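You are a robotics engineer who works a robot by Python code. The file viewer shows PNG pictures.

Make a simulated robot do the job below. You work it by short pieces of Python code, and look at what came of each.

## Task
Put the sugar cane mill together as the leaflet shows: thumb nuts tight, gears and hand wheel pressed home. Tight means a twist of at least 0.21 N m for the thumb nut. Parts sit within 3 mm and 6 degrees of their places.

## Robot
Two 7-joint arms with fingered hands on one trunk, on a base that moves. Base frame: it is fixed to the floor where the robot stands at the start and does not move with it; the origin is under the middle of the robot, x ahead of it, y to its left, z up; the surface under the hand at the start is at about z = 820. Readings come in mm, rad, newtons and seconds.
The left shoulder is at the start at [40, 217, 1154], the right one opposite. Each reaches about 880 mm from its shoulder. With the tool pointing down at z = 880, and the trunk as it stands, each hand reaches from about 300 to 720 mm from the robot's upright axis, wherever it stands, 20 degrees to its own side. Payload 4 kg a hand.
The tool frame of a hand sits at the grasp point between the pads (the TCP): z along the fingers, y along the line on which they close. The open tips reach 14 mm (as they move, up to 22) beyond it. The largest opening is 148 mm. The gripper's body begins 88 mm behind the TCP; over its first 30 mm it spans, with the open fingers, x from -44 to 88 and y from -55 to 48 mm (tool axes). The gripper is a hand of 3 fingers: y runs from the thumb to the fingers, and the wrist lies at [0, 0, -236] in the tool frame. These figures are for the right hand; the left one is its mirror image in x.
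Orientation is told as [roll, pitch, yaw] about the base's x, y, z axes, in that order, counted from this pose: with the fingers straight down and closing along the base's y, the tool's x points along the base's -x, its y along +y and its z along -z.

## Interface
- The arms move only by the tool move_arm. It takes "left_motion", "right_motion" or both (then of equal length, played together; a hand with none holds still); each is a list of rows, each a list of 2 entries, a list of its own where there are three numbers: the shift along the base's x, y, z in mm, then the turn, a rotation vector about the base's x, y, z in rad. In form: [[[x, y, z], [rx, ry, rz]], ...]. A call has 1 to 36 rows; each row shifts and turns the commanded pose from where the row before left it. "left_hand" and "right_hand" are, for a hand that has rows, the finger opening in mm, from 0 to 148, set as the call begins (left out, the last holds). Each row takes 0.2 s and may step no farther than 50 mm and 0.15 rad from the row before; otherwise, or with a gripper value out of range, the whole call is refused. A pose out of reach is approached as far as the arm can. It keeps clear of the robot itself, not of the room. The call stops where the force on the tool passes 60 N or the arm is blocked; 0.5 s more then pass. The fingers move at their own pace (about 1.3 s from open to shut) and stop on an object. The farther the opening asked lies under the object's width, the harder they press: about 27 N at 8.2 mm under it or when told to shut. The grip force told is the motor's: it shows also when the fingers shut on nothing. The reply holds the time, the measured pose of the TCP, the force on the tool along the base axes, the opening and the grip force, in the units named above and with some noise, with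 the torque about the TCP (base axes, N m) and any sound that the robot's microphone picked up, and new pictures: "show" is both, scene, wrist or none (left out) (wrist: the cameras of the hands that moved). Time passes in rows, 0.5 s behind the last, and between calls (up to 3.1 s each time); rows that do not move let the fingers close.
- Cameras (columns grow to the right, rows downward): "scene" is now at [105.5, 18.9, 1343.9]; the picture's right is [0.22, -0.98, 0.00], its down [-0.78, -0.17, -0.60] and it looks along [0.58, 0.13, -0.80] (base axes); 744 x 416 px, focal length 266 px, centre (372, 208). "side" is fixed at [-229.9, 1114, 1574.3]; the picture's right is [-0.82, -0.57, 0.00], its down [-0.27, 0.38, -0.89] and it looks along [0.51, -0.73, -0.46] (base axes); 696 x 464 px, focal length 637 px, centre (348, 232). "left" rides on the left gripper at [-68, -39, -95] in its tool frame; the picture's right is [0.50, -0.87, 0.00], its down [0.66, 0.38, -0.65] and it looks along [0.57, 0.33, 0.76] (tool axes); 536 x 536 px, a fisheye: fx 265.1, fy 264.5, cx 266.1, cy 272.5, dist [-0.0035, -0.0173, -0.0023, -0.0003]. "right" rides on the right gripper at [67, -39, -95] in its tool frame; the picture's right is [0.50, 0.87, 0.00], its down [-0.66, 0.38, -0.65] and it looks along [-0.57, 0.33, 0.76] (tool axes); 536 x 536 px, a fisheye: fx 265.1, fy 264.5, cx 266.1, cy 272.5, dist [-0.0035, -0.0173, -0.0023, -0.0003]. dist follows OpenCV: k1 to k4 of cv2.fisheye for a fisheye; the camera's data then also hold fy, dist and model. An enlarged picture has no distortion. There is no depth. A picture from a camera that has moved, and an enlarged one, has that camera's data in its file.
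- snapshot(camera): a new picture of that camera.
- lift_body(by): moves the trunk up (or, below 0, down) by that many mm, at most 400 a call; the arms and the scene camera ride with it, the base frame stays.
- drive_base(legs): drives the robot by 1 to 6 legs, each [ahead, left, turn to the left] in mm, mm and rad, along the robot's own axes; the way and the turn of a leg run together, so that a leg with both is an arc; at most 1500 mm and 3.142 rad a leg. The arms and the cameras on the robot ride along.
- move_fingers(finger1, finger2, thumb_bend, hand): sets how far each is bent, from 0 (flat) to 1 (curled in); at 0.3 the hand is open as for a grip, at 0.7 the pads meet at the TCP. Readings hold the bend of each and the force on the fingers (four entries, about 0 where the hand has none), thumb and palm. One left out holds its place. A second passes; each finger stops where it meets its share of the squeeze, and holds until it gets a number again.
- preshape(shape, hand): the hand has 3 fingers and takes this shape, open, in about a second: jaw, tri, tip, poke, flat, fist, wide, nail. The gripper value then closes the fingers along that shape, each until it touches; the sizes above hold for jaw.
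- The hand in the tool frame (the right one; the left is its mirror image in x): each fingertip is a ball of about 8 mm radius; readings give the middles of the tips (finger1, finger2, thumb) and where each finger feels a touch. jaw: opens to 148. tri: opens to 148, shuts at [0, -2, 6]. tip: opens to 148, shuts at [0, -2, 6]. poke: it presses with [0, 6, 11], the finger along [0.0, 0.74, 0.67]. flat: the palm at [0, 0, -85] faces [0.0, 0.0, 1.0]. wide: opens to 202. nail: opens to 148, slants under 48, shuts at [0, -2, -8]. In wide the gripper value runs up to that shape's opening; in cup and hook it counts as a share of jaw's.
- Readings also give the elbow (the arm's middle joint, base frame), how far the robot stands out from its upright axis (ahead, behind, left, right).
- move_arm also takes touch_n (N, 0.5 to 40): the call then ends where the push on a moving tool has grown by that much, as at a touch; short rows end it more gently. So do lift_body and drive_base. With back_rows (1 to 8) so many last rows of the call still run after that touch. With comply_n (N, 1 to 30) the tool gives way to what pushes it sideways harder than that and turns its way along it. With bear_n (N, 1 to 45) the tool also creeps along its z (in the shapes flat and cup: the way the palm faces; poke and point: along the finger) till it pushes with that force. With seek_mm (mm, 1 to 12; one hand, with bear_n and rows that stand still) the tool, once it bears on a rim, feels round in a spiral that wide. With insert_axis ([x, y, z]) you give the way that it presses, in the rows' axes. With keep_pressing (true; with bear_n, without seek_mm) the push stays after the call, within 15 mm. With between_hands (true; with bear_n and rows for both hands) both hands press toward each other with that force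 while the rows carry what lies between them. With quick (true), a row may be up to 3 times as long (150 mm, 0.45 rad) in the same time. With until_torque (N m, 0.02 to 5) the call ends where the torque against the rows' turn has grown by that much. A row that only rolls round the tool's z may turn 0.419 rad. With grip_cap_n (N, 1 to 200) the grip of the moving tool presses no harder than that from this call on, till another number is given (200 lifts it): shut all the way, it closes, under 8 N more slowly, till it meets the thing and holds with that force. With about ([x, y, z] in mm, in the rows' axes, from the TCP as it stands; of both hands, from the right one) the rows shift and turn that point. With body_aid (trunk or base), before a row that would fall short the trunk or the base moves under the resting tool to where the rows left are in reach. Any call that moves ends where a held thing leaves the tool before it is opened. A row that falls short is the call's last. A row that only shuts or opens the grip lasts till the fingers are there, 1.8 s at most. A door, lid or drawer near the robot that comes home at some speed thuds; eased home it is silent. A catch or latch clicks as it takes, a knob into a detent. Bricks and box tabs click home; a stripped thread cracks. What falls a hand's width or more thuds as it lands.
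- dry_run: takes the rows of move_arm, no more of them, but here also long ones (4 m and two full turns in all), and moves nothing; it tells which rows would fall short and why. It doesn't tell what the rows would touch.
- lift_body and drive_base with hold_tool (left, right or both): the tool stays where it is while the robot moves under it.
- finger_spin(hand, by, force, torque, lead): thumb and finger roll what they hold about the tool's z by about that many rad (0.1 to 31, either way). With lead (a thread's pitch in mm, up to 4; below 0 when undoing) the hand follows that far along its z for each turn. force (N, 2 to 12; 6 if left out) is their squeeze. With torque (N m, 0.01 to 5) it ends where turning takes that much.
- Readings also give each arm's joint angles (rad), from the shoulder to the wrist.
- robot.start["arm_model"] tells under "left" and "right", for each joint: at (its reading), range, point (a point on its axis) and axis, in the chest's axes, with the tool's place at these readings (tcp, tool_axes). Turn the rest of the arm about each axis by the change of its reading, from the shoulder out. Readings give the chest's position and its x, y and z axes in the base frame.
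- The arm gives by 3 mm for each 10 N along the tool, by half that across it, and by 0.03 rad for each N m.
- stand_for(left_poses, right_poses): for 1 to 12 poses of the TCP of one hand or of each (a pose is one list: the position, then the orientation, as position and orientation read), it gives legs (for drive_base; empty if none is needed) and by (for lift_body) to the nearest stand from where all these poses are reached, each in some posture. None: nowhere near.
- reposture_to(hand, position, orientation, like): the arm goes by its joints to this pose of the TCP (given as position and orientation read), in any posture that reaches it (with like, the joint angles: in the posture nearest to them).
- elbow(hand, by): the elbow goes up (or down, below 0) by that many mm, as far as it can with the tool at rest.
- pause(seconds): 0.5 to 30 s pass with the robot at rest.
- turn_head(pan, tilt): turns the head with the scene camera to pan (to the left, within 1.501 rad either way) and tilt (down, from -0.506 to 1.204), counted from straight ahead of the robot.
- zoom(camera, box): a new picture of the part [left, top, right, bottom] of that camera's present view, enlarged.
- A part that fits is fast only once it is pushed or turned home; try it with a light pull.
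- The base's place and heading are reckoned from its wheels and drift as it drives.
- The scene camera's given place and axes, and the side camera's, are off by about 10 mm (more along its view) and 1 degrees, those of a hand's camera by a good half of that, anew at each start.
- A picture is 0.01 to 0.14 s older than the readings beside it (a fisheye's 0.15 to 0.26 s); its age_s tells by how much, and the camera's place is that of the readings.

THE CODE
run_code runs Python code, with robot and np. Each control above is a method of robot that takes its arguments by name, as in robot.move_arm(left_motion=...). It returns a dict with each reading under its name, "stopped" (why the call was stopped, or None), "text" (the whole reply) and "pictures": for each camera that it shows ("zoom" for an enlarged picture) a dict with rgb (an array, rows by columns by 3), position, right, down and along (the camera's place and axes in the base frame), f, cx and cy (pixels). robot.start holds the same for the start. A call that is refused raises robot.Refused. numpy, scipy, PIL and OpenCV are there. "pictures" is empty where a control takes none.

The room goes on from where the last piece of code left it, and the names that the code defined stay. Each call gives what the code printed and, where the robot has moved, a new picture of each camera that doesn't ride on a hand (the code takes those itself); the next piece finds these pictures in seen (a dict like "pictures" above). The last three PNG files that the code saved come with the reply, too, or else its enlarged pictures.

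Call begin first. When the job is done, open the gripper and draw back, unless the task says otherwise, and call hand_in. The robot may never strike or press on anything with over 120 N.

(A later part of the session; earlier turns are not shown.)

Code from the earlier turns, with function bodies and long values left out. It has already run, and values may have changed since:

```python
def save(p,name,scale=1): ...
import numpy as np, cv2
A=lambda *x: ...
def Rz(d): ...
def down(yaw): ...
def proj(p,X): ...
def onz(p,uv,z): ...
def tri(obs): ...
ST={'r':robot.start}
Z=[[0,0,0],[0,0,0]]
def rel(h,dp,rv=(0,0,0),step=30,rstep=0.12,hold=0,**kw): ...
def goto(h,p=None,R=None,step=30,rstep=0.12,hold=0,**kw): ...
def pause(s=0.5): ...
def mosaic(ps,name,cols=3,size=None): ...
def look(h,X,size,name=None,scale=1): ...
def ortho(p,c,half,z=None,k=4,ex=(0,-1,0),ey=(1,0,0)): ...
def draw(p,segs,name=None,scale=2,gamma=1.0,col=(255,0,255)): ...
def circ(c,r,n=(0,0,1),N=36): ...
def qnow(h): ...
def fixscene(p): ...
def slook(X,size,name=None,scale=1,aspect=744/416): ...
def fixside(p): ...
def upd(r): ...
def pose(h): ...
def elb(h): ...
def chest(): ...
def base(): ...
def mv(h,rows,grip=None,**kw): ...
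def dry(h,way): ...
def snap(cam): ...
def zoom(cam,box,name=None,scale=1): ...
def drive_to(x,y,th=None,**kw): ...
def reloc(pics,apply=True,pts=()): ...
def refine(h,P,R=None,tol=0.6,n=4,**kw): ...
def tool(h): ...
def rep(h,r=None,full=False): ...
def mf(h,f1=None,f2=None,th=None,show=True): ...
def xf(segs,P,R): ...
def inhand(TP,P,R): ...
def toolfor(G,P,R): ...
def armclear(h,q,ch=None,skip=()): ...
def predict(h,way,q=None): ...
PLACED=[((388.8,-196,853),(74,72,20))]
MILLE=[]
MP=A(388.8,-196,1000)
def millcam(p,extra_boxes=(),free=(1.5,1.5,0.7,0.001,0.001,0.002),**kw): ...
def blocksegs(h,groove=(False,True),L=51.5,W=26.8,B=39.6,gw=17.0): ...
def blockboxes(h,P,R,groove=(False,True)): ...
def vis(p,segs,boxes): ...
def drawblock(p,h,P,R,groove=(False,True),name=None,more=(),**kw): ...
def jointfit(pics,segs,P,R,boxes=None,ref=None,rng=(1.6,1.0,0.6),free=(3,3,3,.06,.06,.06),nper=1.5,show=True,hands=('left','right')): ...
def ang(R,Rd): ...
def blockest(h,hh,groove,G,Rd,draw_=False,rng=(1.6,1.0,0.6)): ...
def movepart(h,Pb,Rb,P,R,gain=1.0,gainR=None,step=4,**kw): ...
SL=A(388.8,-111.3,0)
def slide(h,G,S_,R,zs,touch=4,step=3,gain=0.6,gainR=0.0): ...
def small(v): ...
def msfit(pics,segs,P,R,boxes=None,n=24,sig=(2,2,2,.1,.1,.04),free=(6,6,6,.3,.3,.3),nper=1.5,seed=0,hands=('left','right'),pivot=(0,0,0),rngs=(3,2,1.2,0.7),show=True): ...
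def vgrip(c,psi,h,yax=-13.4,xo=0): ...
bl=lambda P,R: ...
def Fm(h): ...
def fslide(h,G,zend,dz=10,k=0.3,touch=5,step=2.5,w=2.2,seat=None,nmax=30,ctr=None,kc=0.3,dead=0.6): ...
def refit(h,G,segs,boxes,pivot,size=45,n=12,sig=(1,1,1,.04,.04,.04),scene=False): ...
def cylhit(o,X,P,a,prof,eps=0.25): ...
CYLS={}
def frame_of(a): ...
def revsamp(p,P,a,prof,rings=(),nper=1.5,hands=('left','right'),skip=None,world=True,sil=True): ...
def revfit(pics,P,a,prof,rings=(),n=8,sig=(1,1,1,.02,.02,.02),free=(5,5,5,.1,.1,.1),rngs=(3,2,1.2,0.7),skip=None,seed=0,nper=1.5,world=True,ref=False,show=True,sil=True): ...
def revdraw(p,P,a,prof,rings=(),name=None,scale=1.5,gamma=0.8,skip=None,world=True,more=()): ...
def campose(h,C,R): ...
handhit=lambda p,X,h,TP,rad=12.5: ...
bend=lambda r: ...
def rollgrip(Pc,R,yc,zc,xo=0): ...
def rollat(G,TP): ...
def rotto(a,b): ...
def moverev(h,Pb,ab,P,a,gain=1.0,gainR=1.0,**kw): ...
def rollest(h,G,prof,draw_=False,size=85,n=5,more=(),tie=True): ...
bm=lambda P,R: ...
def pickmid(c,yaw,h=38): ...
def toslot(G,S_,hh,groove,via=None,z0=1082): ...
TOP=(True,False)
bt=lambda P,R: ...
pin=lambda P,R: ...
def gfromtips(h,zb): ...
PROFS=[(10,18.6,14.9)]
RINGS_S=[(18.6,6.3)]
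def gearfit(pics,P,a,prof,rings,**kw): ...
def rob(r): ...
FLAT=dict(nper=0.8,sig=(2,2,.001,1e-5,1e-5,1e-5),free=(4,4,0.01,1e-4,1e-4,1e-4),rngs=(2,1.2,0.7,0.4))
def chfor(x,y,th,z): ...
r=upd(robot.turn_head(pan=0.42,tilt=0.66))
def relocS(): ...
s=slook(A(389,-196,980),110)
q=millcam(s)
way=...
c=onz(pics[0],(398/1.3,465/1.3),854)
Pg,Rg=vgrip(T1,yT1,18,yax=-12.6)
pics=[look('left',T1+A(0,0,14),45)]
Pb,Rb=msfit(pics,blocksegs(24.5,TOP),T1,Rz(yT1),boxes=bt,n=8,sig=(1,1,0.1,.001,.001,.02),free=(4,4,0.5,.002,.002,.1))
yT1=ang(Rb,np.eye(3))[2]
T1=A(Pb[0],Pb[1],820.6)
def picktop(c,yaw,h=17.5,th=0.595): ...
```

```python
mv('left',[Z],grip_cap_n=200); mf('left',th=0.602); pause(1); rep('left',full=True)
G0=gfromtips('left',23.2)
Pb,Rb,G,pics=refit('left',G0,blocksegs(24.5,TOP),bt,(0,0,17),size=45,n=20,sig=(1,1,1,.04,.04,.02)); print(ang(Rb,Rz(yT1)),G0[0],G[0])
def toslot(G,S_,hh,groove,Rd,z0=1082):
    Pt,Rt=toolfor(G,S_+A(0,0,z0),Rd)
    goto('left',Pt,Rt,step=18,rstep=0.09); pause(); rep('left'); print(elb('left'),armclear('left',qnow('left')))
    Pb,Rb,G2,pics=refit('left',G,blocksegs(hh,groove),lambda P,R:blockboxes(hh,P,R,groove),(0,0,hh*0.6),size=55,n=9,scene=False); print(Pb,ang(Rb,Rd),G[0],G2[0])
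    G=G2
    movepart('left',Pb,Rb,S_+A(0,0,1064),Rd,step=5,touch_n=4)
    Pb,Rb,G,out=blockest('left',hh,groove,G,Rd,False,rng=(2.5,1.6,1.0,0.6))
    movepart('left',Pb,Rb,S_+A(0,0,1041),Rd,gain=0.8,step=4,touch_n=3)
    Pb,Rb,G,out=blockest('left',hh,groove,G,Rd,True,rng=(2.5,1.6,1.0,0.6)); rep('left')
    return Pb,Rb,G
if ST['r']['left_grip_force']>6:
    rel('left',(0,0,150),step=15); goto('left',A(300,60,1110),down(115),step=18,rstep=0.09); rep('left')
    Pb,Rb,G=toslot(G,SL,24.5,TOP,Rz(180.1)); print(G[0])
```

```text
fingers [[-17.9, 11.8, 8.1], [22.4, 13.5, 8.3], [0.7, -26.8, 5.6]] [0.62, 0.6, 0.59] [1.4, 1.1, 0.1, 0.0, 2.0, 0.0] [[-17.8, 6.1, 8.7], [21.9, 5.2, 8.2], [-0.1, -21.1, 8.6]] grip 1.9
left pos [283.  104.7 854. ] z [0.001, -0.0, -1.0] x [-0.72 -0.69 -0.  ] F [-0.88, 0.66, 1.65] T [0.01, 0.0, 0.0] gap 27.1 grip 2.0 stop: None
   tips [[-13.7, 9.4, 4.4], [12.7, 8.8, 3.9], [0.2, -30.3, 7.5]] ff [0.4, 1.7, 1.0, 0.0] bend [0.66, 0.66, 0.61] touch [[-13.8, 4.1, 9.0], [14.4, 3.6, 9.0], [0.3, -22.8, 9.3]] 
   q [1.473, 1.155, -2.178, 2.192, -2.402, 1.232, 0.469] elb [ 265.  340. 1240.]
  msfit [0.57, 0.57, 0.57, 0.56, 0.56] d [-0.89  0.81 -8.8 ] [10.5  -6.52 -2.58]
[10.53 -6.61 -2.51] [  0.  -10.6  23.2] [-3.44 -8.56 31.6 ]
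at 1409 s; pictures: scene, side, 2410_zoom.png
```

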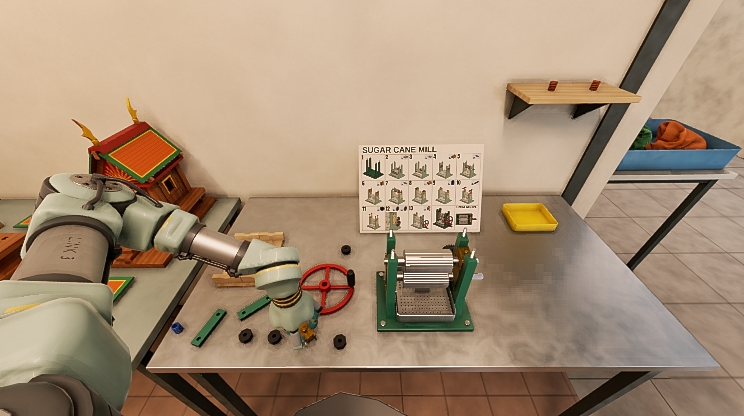

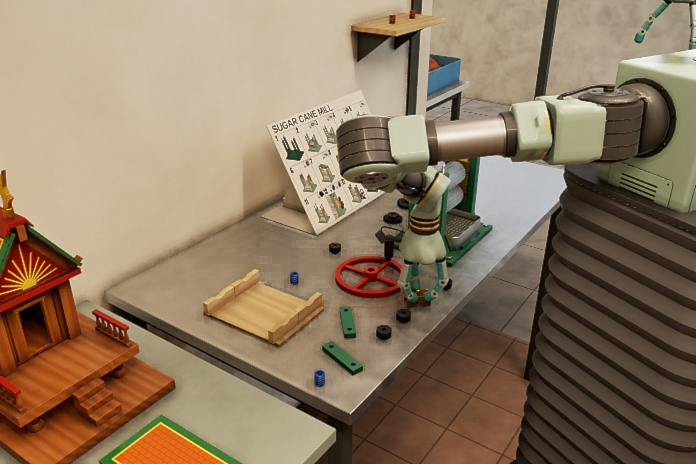

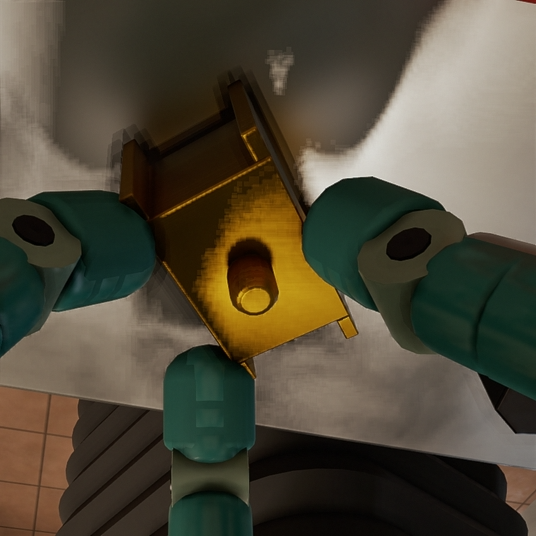

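```python
mf('left',0.61,0.61,0.49); rel('left',(0,0,40),step=8); pause()
pics=[look('left',T1+A(0,0,14),45),slook(T1+A(0,0,14),50)]
Pb,Rb=msfit(pics,blocksegs(24.5,TOP),T1,Rz(yT1),boxes=bt,n=24,sig=(3,3,0.1,.001,.001,.05),free=(8,8,0.5,.002,.002,.2))
yT1=ang(Rb,np.eye(3))[2]; print(Pb,yT1); T1=A(Pb[0],Pb[1],820.6)
drawblock(pics[0],24.5,Pb,Rb,TOP,'b.png',gamma=0.7,scale=1.2,more=pin(Pb,Rb))
G=picktop(T1,yT1,h=17)
```

```text
fingers [[-21.1, 11.6, 5.1], [22.2, 13.6, 5.7], [-0.3, -47.8, 5.8]] [0.61, 0.61, 0.49] [0.0, 0.0, 0.1, 0.0, 0.0, 0.0] None grip 0.0
  msfit [0.5, 0.49, 0.49, 0.49, 0.48] d [-1.15  2.83 -0.75] [-0.17 -0.3   1.46]
[291.31  99.58 819.85] 45.007168221950245
   !! off [ 0.83 -1.72 -2.7 ] [-0.12 -0.2   0.16]
   refine 1 [ 0.4  -0.96 -0.31] [ 0.3  -0.1   0.23]
   refine 3 [-0.47  1.14  0.21] [ 0.09 -0.07 -0.18]
[ -0.51 -10.87  22.78]
  fingers [[-16.9, 9.8, 5.9], [16.9, 10.9, 5.1], [-0.1, -39.3, 5.7]] [0.64, 0.64, 0.53] [0.0, 0.1, 0.0, 0.0, 0.0, 0.0] None grip 0.1
  fingers [[-16.9, 9.8, 5.9], [15.7, 9.9, 6.4], [-0.1, -29.9, 5.8]] [0.64, 0.64, 0.58] [2.3, 2.2, 0.0, 0.0, 4.0, 0.1] [[-16.9, 2.7, 5.0], [15.9, 3.8, 6.8], [-0.4, -24.5, 5.9]] grip 4.5
  fingers [[-14.9, 13.8, 6.9], [17.9, 13.7, 6.3], [-0.3, -25.6, 4.8]] [0.63, 0.62, 0.6] [3.5, 3.8, 0.0, 0.0, 7.0, 0.1] [[-15.9, 8.4, 7.1], [18.7, 7.3, 6.9], [0.0, -20.1, 5.8]] grip 6.6
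left pos [282.2 106.9 844. ] z [-0.003, -0.001, -1.0] x [-0.7  -0.71  0.  ] F [0.37, 0.26, 0.45] T [-0.03, 0.08, 0.0] gap 27.7 grip 5.9 stop: None
   tips [[-16.7, 12.4, 6.4], [16.3, 11.9, 6.3], [-0.5, -27.4, 6.2]] ff [3.1, 2.9, 6.1, 0.0] bend [0.63, 0.63, 0.6] touch [[-17.1, 6.6, 6.4], [15.9, 5.8, 4.9], [-0.1, -21.2, 6.5]] 
   q [1.442, 1.148, -2.178, 2.176, -2.417, 1.206, 0.511] elb [ 268.  341. 1237.]
left pos [283.2 108.1 850.8] z [-0.004, -0.002, -1.0] x [-0.7  -0.71  0.  ] F [-0.08, -0.16, -2.1] T [0.02, 0.03, -0.01] gap 26.5 grip 9.8 stop: None
   tips [[-16.3, 9.0, 6.2], [15.7, 9.8, 5.5], [0.0, -29.7, 6.2]] ff [4.7, 4.9, 9.7, 0.1] bend [0.64, 0.64, 0.59] touch [[-16.8, 4.2, 5.8], [17.1, 3.5, 5.6], [0.1, -22.3, 5.6]] 
   q [1.459, 1.159, -2.175, 2.187, -2.407, 1.222, 0.496] elb [ 263.  341. 1241.]
  msfit [0.72, 0.71, 0.71, 0.71, 0.71] d [ 0.54  0.87 -0.36] [ 2.42 -1.46 -0.6 ]
[291.72 102.34 827.5 ] [ 2.3  -1.29 -0.43] [  0.   -10.15  23.15] [-1.81 -9.72 23.49]
at 1431 s; pictures: scene, side, b.png, a.png
```

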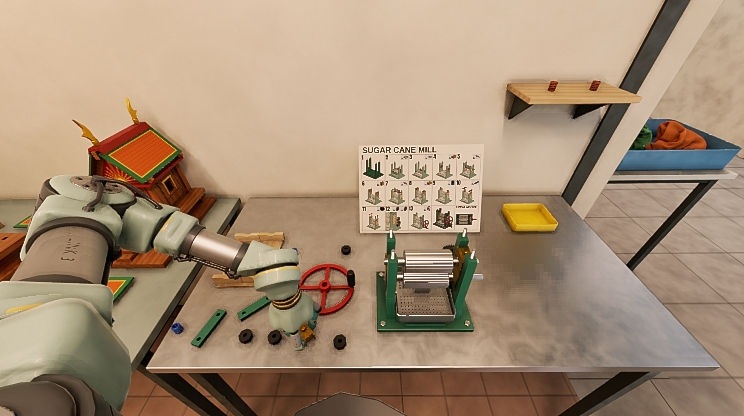

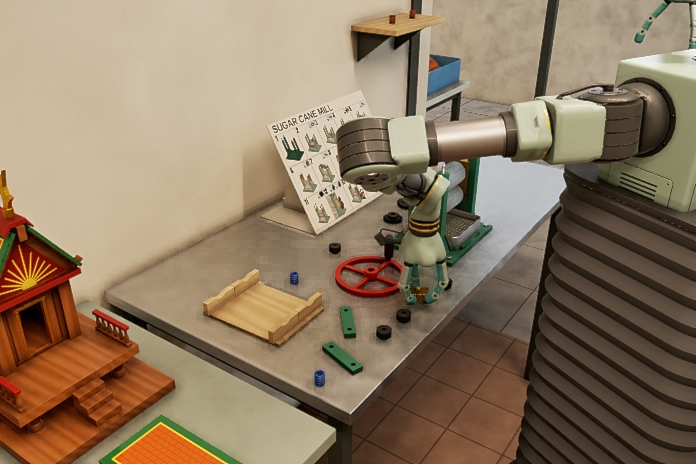

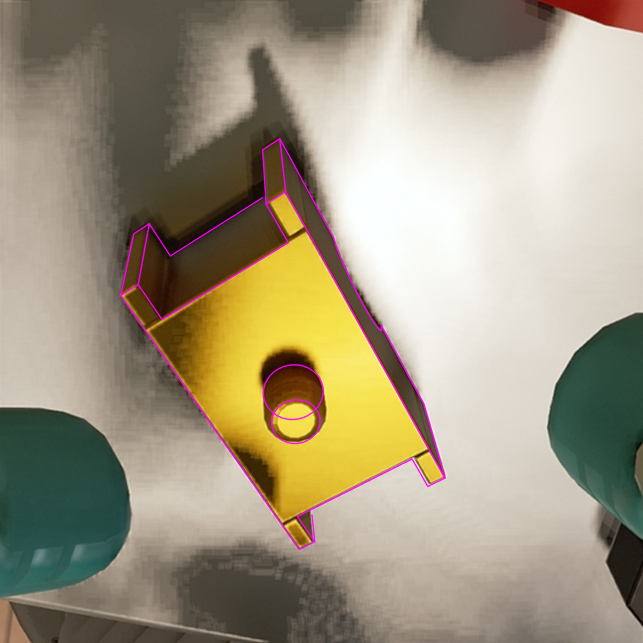

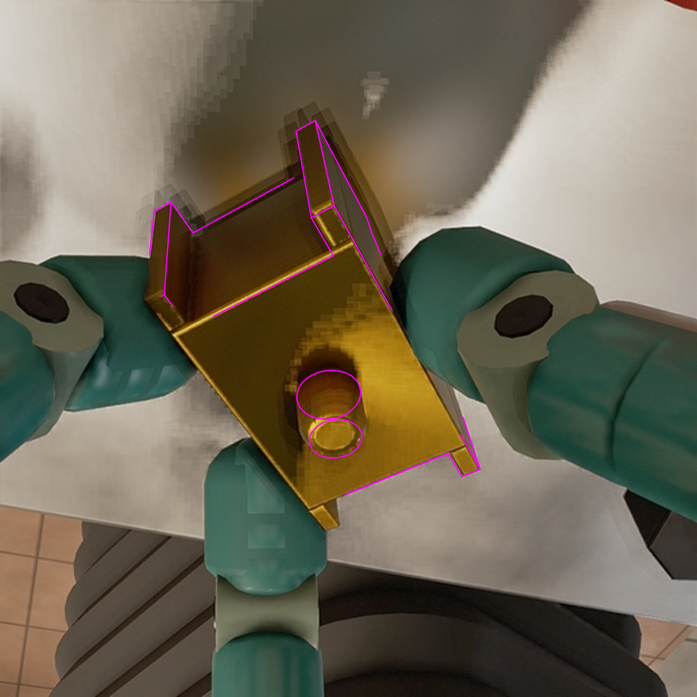

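```python
import inspect
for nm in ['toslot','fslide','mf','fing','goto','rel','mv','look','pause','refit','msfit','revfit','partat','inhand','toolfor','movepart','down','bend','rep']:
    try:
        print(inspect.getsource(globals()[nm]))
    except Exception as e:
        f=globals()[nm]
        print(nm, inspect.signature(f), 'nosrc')
print(G)
print(pose('left'))
```

```text
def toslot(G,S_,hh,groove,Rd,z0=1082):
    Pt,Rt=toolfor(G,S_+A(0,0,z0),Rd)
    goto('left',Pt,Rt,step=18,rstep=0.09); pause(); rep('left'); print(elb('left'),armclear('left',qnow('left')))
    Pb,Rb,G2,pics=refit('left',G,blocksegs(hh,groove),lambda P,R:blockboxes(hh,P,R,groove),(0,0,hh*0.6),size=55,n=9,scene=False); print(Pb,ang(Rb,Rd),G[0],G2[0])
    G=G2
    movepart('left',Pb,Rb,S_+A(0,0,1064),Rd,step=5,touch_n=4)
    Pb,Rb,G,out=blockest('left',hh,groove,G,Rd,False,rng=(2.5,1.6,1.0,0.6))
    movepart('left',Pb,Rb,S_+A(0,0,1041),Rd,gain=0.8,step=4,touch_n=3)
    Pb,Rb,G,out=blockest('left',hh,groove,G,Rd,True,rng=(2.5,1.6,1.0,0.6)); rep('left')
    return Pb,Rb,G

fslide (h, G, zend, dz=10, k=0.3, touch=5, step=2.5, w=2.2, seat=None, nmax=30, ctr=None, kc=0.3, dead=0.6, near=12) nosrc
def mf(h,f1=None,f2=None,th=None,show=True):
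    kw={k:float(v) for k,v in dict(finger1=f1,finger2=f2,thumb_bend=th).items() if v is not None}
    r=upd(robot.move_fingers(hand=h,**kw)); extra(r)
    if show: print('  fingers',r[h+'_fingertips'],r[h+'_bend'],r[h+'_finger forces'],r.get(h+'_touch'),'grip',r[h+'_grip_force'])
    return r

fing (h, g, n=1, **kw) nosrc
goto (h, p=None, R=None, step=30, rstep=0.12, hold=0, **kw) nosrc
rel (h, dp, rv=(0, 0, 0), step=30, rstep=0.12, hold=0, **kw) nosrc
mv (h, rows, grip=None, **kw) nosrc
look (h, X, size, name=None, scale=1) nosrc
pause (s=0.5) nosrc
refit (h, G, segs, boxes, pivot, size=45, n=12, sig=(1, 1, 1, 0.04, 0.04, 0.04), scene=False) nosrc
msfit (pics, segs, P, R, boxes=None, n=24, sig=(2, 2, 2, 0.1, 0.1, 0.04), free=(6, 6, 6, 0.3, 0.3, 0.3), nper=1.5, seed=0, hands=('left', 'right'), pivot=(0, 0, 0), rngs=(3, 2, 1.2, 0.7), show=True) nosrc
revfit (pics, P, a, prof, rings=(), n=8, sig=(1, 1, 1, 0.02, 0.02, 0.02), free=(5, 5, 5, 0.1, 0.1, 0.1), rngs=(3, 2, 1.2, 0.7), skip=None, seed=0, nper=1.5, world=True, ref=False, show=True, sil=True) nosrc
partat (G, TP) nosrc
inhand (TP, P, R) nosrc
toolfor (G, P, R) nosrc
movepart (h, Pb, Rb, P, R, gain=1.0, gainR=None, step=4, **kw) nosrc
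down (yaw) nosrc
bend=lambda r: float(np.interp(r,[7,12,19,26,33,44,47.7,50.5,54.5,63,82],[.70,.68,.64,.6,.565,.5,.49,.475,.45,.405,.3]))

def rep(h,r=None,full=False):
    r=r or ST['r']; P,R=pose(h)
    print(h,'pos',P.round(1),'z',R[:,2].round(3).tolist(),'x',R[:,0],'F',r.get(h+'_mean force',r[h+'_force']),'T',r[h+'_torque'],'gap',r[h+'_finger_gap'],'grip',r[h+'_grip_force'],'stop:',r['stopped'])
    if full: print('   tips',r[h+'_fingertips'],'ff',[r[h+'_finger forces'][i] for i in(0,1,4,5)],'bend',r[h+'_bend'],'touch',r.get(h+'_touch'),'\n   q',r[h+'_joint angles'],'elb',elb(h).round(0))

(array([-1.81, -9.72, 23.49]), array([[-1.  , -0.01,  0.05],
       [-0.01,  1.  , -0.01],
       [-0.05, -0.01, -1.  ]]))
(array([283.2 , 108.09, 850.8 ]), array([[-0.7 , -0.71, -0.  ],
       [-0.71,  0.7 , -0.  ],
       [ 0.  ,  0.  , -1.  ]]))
at 1431 s; pictures: none, as the robot has not moved
```

```python
rel('left',(0,0,150),step=15); rep('left',full=True)
goto('left',A(300,60,1110),down(115),step=18,rstep=0.09); rep('left',full=True)
Pb,Rb,G=toslot(G,SL,24.5,TOP,Rz(180.1))
print(Pb,Rb)
```

```text
left pos [282.6 108.4 999.5] z [-0.003, -0.001, -1.0] x [-0.71 -0.71  0.  ] F [0.5, 0.1, -1.9] T [-0.03, -0.01, -0.01] gap 26.9 grip 9.7 stop: None
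   tips [[-16.3, 9.0, 6.2], [16.9, 9.8, 5.6], [0.0, -29.7, 6.2]] ff [4.9, 4.8, 9.7, 0.0] bend [0.64, 0.64, 0.59] touch [[-16.7, 4.2, 6.1], [17.7, 4.5, 5.9], [-0.2, -24.2, 6.3]] 
   q [1.81, 1.304, -2.035, 2.377, -2.183, 1.627, 0.237] elb [ 233.  379. 1298.]
   !! off [-0.39  2.71 -1.5 ] [-0.22  0.34  0.03]
left pos [ 300.4   57.3 1111.5] z [0.006, 0.004, -1.0] x [ 0.42 -0.91 -0.  ] F [-0.7, -0.9, -1.8] T [-0.01, 0.04, -0.02] gap 26.9 grip 9.9 stop: None
   tips [[-16.3, 9.0, 6.2], [16.9, 9.8, 5.6], [0.0, -29.7, 6.2]] ff [4.9, 4.9, 9.7, 0.0] bend [0.64, 0.64, 0.59] touch [[-16.4, 4.0, 6.0], [17.1, 4.0, 6.0], [-0.5, -23.7, 6.0]] 
   q [1.913, 1.143, -1.745, 2.297, -2.009, 1.93, 1.388] elb [ 266.  336. 1339.]
left pos [ 389.8 -121.2 1107.2] z [0.047, 0.011, -0.999] x [1.   0.01 0.05] F [0.06, 0.2, -2.09] T [-0.06, 0.0, -0.01] gap 26.9 grip 9.6 stop: None
[ 339.02  156.91 1333.4 ] [(135, 'palm', 'mill'), (138, 'cam', 'mill'), (187, 'wrist', 'mill')]
  msfit [0.74, 0.74, 0.74, 0.74, 0.74] d [ 0.12  0.18 -0.59] [-0.47 -1.95  0.31]
[ 389.69 -111.81 1083.13] [-0.5  -1.86  0.15] [-1.81 -9.72 23.49] [-1.22 -9.77 24.1 ]
  joint [ 388.26 -110.58 1061.14] d [ 1.02 -1.79 -0.71] [-0.27 -0.05 -0.14] cams {'left': [0.9, -1.5, -0.7], 'scene': [-0.0, -1.1, -0.1]} n [(155, 'P'), (59, 'M'), (149, 'P'), (129, 'M'), (125, 'P'), (47, 'M')]
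  block [ 388.26 -110.58 1061.14] tilt [-0.23  0.01 -0.06]
  joint [ 390.46 -111.45 1040.95] d [ 1.24 -1.52 -0.68] [ 0.07 -0.09  0.01] cams {'left': [1.1, -1.5, -0.7], 'scene': [-0.2, -0.9, -0.2]} n [(149, 'P'), (54, 'M'), (149, 'P'), (129, 'M'), (113, 'P'), (52, 'M')]
  block [ 390.46 -111.45 1040.95] tilt [-0.06 -0.01 -0.06]
left pos [ 390.  -120.1 1065. ] z [0.013, 0.022, -1.0] x [1.   0.01 0.01] F [-0.26, 0.17, -2.44] T [-0.04, -0.03, 0.03] gap 26.9 grip 9.8 stop: None
[ 390.46 -111.45 1040.95] [[-1.  0. -0.]
 [-0. -1.  0.]
 [-0.  0.  1.]]
at 1445 s; pictures: scene, side, a.png, b.png
```

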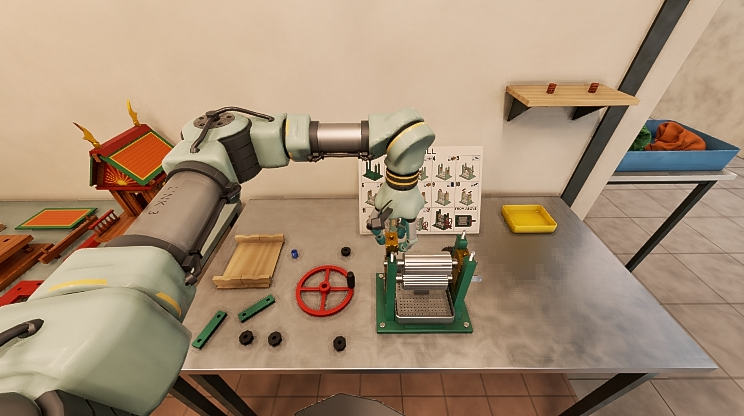

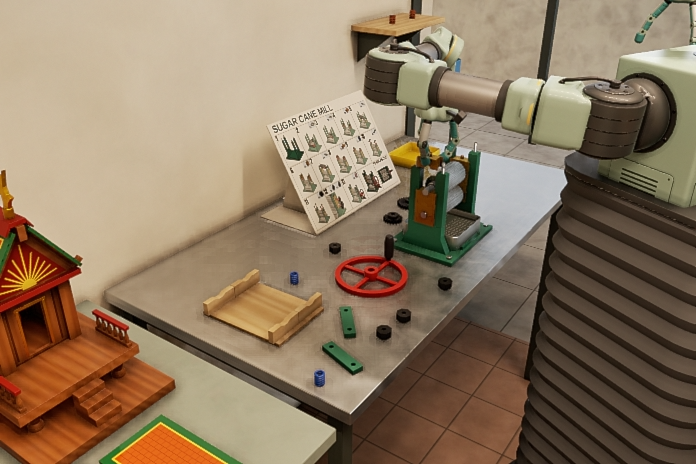

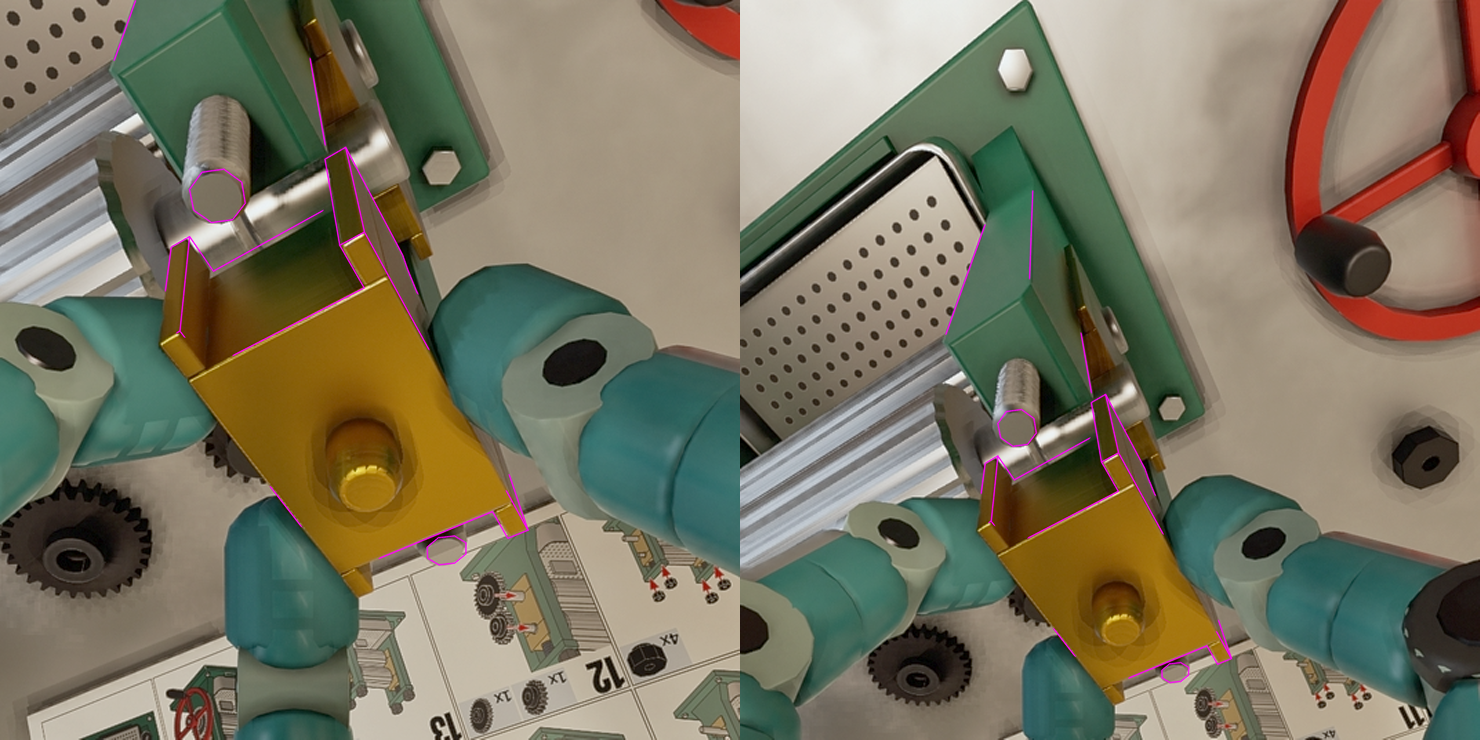

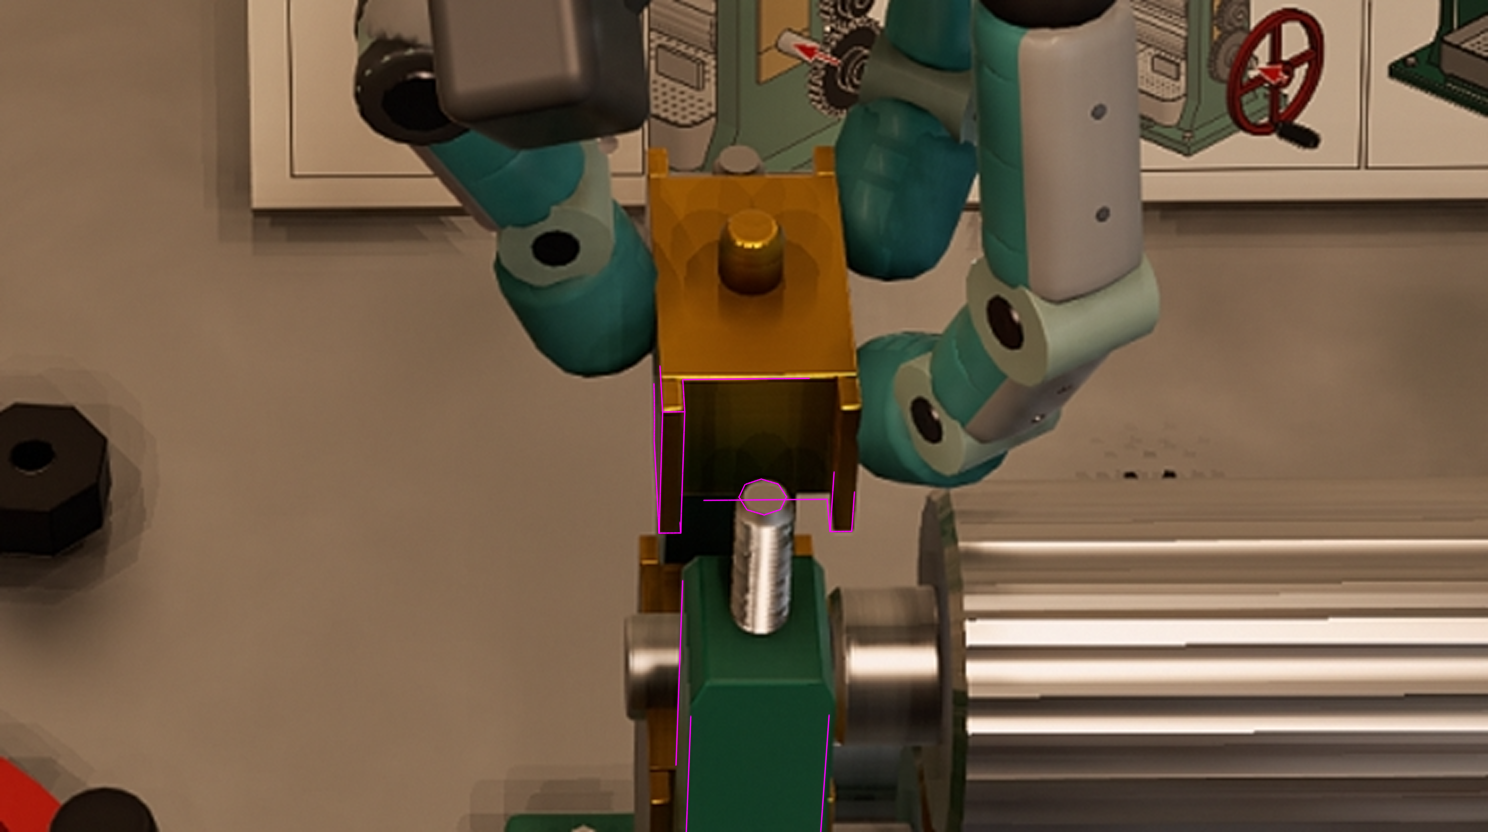

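```python
print(SL)
rel('left',(-1.5,0.1,0)); pause()
Pb,Rb,G,out=blockest('left',24.5,TOP,G,Rz(180.1),False,rng=(2.5,1.6,1.0,0.6)); rep('left')
if abs(Pb[0]-388.8)<0.9 and abs(Pb[1]+111.3)<0.8:
    fslide('left',G,1022,dz=4.5,step=2,touch=3)
```

```text
[ 388.8 -111.3    0. ]
  joint [ 389.34 -111.4  1040.38] d [ 0.78 -0.88 -0.91] [-0.1  -0.13  0.02] cams {'left': [0.7, -0.8, -1.1], 'scene': [-0.1, -0.9, -0.2]} n [(151, 'P'), (55, 'M'), (153, 'P'), (125, 'M'), (120, 'P'), (50, 'M')]
  block [ 389.34 -111.4  1040.38] tilt [-0.13 -0.14 -0.12]
left pos [ 389.3 -120.6 1064.9] z [0.013, 0.021, -1.0] x [1.   0.01 0.01] F [-0.54, -0.24, -2.23] T [-0.05, -0.04, 0.01] gap 26.9 grip 9.5 stop: None
  fs [ 387.2 -109.2 1037.6] F [ 0.   0.1 -2.1] T [-0.03, -0.01, 0.0] ff [4.9, 4.7, 9.6] elb 1307.0 (90, 'palm', 'mill') 
  fs [ 388.7 -109.4 1033.9] F [ 0.  -0.6 -2.2] T [-0.02, 0.0, 0.04] ff [4.7, 4.6, 9.5] elb 1305.0 (87, 'palm', 'mill') 
  fs [ 388.1 -110.9 1029.2] F [-0.2  0.  -2.1] T [-0.01, 0.04, 0.02] ff [4.8, 4.7, 9.6] elb 1299.0 (83, 'palm', 'mill') 
  fs [ 388.1 -110.1 1024.6] F [ 0.1 -0.6 -2.3] T [-0.02, -0.01, 0.0] ff [4.9, 5.0, 9.2] elb 1296.0 (78, 'palm', 'mill') 
  fs [ 389.  -110.5 1020.4] F [ 0.1  0.1 -2.1] T [-0.02, -0.01, -0.03] ff [5.0, 4.8, 9.7] elb 1295.0 (74, 'palm', 'mill')
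at 1454 s; pictures: scene, side, 2479_zoom.png, 2480_zoom.png, 2482_zoom.png
```

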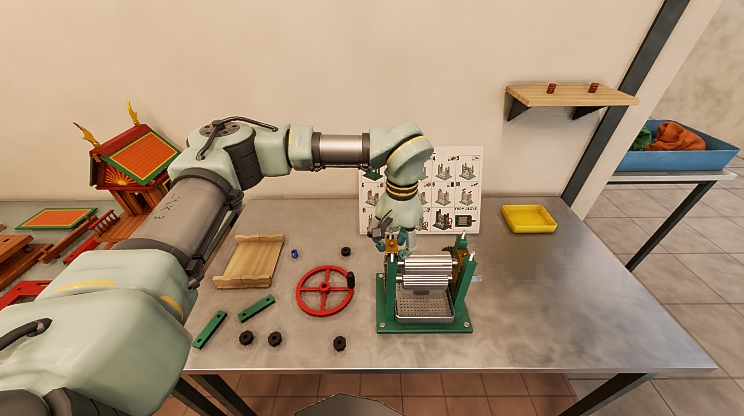

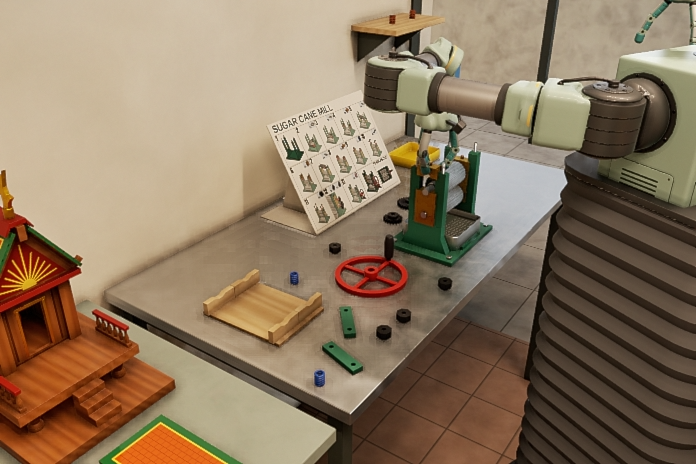

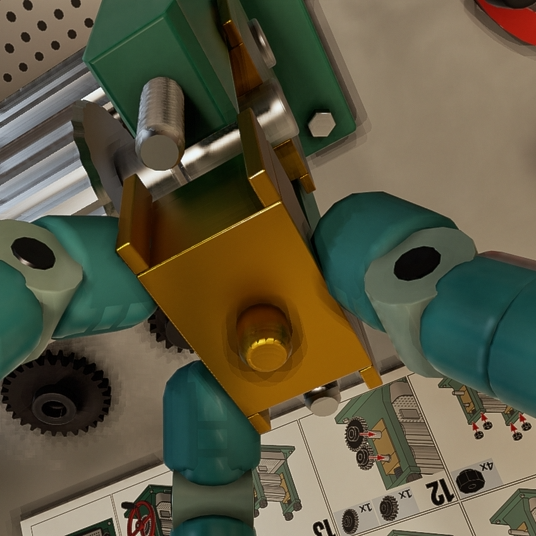

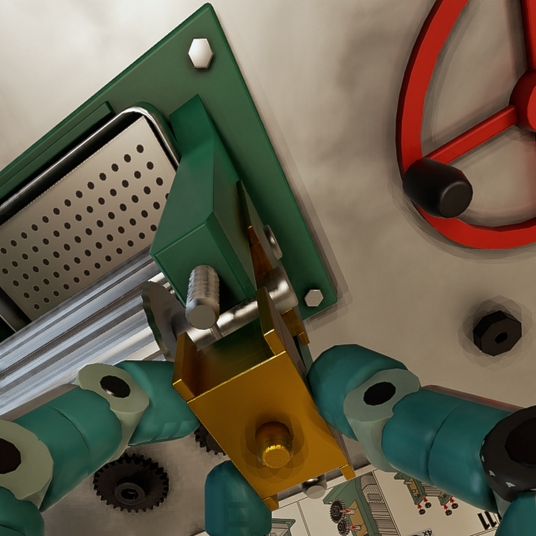

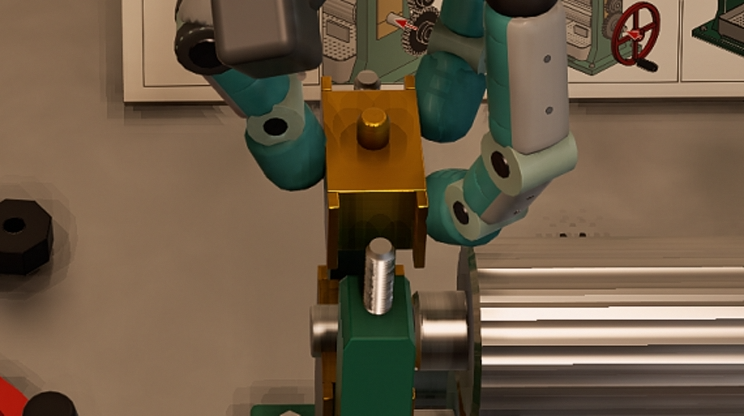

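```python
fslide('left',G,998,dz=8,step=2.5,touch=4,near=0,seat=1010)
fslide('left',G,980,dz=2.2,step=2.2,touch=3,near=0,seat=1000)
pause(); rep('left',full=True)
p1=look('left',A(388.8,-111.3,1000),70); p2=slook(A(388.8,-111.3,1000),70) if False else None
save(p1['rgb'],'a.png') if False else None
```

```text
fs [ 387.5 -110.1 1014.2] F [ 0.3 -0.2 -2. ] T [-0.08, 0.01, -0.03] ff [5.0, 4.9, 9.5] elb 1291.0 (68, 'palm', 'mill') 
  fs [ 387.9 -109.6 1006.4] F [-0.2 -1.2 -1.6] T [-0.04, 0.05, -0.02] ff [5.2, 5.2, 9.2] elb 1285.0 (60, 'palm', 'mill') 
  fs [ 388.4 -108.8  997.6] F [-0.7 -0.1 -1.8] T [-0.02, 0.02, -0.03] ff [4.5, 4.8, 9.0] elb 1278.0 (51, 'palm', 'mill') 
  fs [ 388.6 -109.8  995.3] F [ 0.1  0.  -2.1] T [-0.03, 0.03, -0.01] ff [4.7, 4.9, 9.5] elb 1280.0 (50, 'palm', 'mill') 
  fs [ 387.6 -109.3  992.7] F [-0.  -0.2 -2.3] T [-0.05, -0.03, -0.01] ff [4.7, 5.0, 9.4] elb 1278.0 (47, 'palm', 'mill') 
  fs [ 387.5 -110.6  991.1] F [-0.  -0.  -2.5] T [-0.02, 0.0, -0.01] ff [4.5, 5.0, 9.5] elb 1271.0 (46, 'palm', 'mill') 
  fs [ 388.5 -110.2  988.5] F [-0.5  0.3 -2.4] T [-0.02, 0.02, 0.01] ff [4.6, 5.0, 9.7] elb 1274.0 (44, 'palm', 'mill') 
  fs [ 389.1 -111.3  985.6] F [-0.2  0.2 -2.4] T [-0.06, 0.0, 0.0] ff [4.3, 4.9, 9.6] elb 1273.0 (42, 'palm', 'mill') 
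  fs [ 388.5 -109.8  985. ] F [ 0.2 -0.4  0.4] T [-0.05, 0.03, 0.02] ff [5.0, 5.0, 9.7] elb 1272.0 (40, 'palm', 'mill') 
   >> stopped in row 1 (left hand): the force on the tool changed by as much as was asked; the commanded pose now lies on the row's line, as far along as the tool got
  fs [ 388.1 -110.1  985. ] F [ 0.1  0.6 -1. ] T [-0.02, 0.03, 0.02] ff [4.8, 4.9, 10.0] elb 1272.0 (40, 'palm', 'mill') STOP
  fs [ 388.1 -110.2  984.6] F [0.6 1.3 2.2] T [0.02, 0.0, -0.03] ff [4.6, 5.0, 10.2] elb 1270.0 (40, 'palm', 'mill') 
left pos [ 388.  -120.6 1007.8] z [0.014, 0.02, -1.0] x [1.   0.01 0.01] F [0.37, 0.92, 2.45] T [0.02, 0.02, 0.01] gap 26.7 grip 10.5 stop: None
   tips [[-17.3, 8.8, 6.4], [16.9, 9.5, 5.8], [-0.4, -29.4, 6.3]] ff [4.5, 4.8, 10.4, 0.0] bend [0.64, 0.64, 0.59] touch [[-16.6, 3.5, 6.1], [16.9, 4.3, 6.5], [-0.4, -23.9, 6.2]] 
   q [1.539, 0.609, -1.642, 1.707, -2.197, 1.819, 2.545] elb [ 343.  154. 1270.]
at 1471 s; pictures: scene, side, 2551_zoom.png
```

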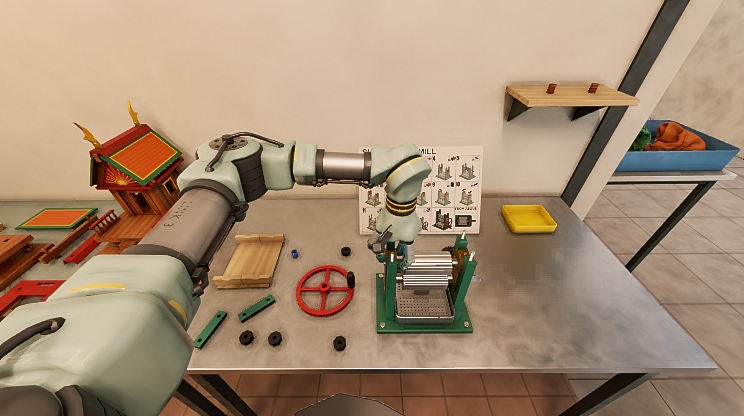

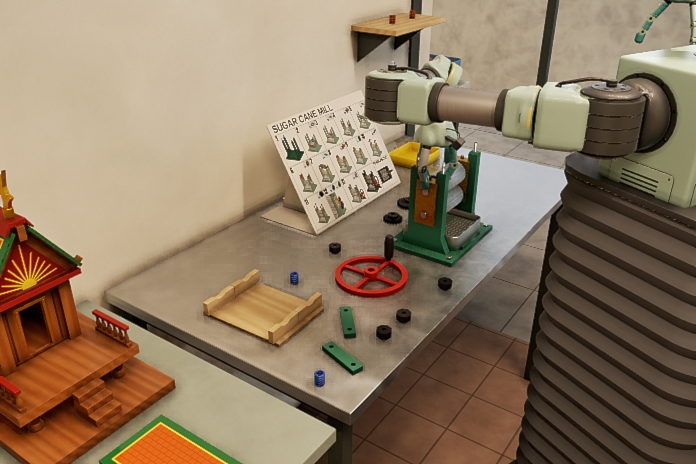

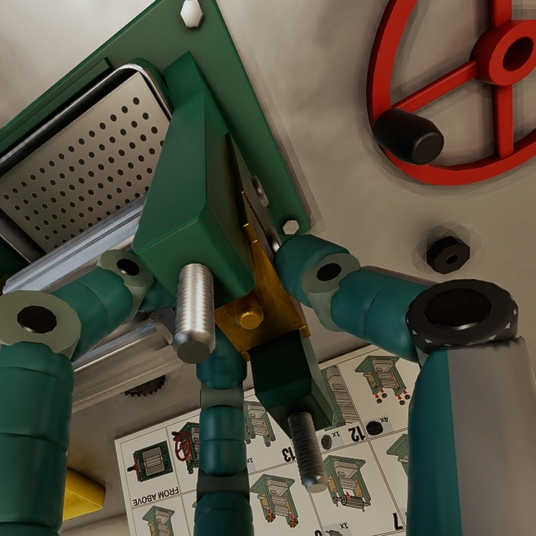

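```python
mf('left',0.615,0.615,0.49); rep('left')
rel('left',(0,0,20),step=4,touch_n=4); rep('left',full=True)
rel('left',(0,0,70),step=10,touch_n=5); rep('left')
pause()
pics=[look('left',A(388.8,-111.3,1000),60)]
ps=look('scene',A(388.8,-196,990),140); pd=look('side',A(388.8,-111.3,990),80)
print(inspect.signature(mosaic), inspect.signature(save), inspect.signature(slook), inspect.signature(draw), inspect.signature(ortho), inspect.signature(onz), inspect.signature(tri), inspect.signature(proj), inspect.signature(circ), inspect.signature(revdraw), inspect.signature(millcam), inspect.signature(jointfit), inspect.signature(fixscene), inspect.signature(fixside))
```

```text
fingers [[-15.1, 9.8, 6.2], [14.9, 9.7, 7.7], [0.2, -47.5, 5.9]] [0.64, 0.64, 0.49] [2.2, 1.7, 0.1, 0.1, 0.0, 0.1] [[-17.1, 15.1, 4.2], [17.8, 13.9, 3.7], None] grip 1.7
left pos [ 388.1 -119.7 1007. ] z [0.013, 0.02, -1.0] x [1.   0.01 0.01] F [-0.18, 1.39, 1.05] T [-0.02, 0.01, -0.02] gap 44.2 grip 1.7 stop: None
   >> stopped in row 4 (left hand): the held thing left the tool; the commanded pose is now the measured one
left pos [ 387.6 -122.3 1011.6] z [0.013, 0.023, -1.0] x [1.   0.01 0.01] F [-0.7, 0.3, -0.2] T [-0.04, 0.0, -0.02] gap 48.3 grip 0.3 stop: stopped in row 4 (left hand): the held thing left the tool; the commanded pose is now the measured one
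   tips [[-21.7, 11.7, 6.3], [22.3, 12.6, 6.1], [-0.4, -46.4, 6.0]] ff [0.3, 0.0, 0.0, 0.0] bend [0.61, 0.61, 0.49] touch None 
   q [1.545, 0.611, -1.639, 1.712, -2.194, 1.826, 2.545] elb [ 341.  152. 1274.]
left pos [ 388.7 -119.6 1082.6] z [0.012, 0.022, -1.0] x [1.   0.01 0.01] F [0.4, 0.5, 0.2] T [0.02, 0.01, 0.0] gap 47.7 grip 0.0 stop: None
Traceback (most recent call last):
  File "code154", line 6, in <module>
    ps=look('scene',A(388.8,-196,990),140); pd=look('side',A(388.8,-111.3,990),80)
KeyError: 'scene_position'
at 1478 s; pictures: scene, side, 2557_zoom.png
```

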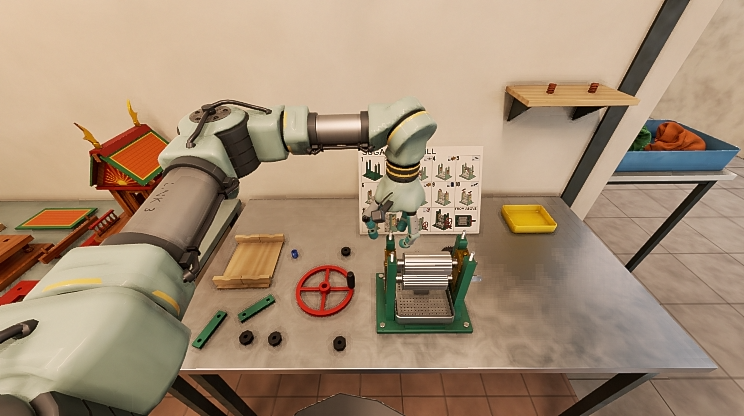

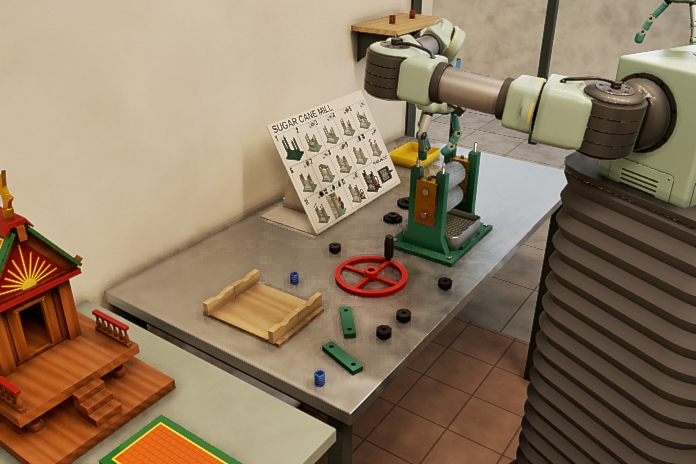

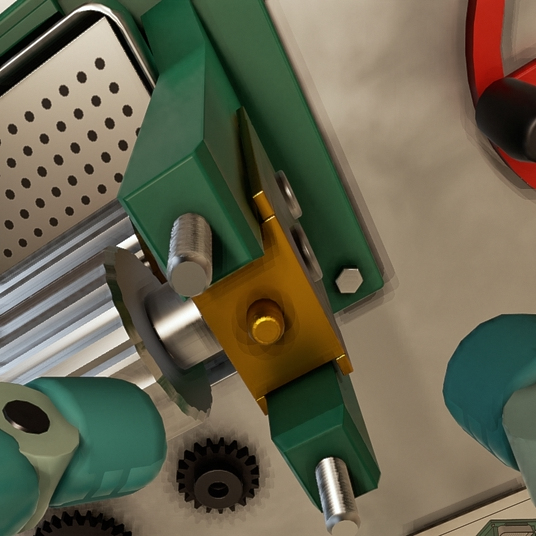

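```python
print(FLAT); print(PROFS); print(RINGS_S); print(CYLS, PLACED if len(str(PLACED))<800 else len(PLACED))
z=zoom('side',[400,140,480,250])
```

```text
{'nper': 0.8, 'sig': (2, 2, 0.001, 1e-05, 1e-05, 1e-05), 'free': (4, 4, 0.01, 0.0001, 0.0001, 0.0001), 'rngs': (2, 1.2, 0.7, 0.4)}
[(10, 18.6, 14.9)]
[(18.6, 6.3)]
{'B': (array([ 389.43, -196.07,  924.78]), array([-0., -1., -0.]), [(-100.5, -70.3, 7.75), (-69.6, -55, 12), (-53.7, 53.7, 27.8), (55, 69.6, 12), (70.3, 142.8, 7.75)]), 'A': (array([ 388.45, -195.75,  983.99]), array([-0., -1., -0.]), [(-100.5, -70.3, 7.75), (-69.6, -55, 12), (-53.7, 53.7, 27.8), (55, 69.6, 12), (70.3, 100.3, 7.75), (100.3, 119, 5.9)])} [((388.8, -196, 853), (74, 72, 20)), ((388.3, -111.3, 912), (25.7, 13.4, 11)), ((388.6, -280.1, 912), (25.7, 13.4, 11)), ((np.float64(388.5306797816432), np.float64(-280.6443236533753), 950), (25.7, 13.4, 25)), ((np.float64(389.7930740101859), np.float64(-111.3937962617006), 950), (25.7, 13.4, 25)), ((388, -280.7, 994), (25.7, 13.4, 10))]
at 1478 s; pictures: 2559_zoom.png
```

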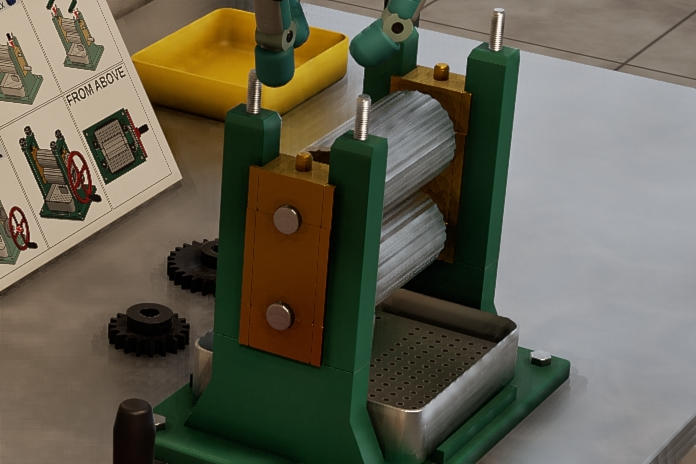

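```python
PLACED.append(((388.8,-111.3,994),(25.7,13.4,10)))
rel('left',(0,0,30),step=15)
goto('left',A(480,150,1060),down(120),step=25,rstep=0.1); pause(); rep('left',full=True)
z=zoom('scene',[356,178,486,240],'a.png',2)
z=zoom('scene',[356,200,422,236],'b.png',2)
z=zoom('scene',[420,200,486,236],'c.png',2)
```

```text
!! off [-2.58  2.48  4.5 ] [ 0.07 -0.36  0.16]
left pos [ 482.7  147.3 1055.6] z [-0.006, -0.001, -1.0] x [ 0.5  -0.87 -0.  ] F [0.4, -0.02, 0.36] T [-0.02, -0.02, -0.03] gap 47.7 grip 0.1 stop: None
   tips [[-20.4, 11.5, 5.7], [22.3, 12.6, 6.1], [-0.4, -46.4, 6.0]] ff [0.0, 0.0, 0.0, 0.1] bend [0.61, 0.61, 0.49] touch None 
   q [1.789, 1.141, -1.852, 1.56, -2.039, 1.798, 0.798] elb [ 271.  335. 1317.]
at 1483 s; pictures: scene, side, a.png, b.png, c.png
```

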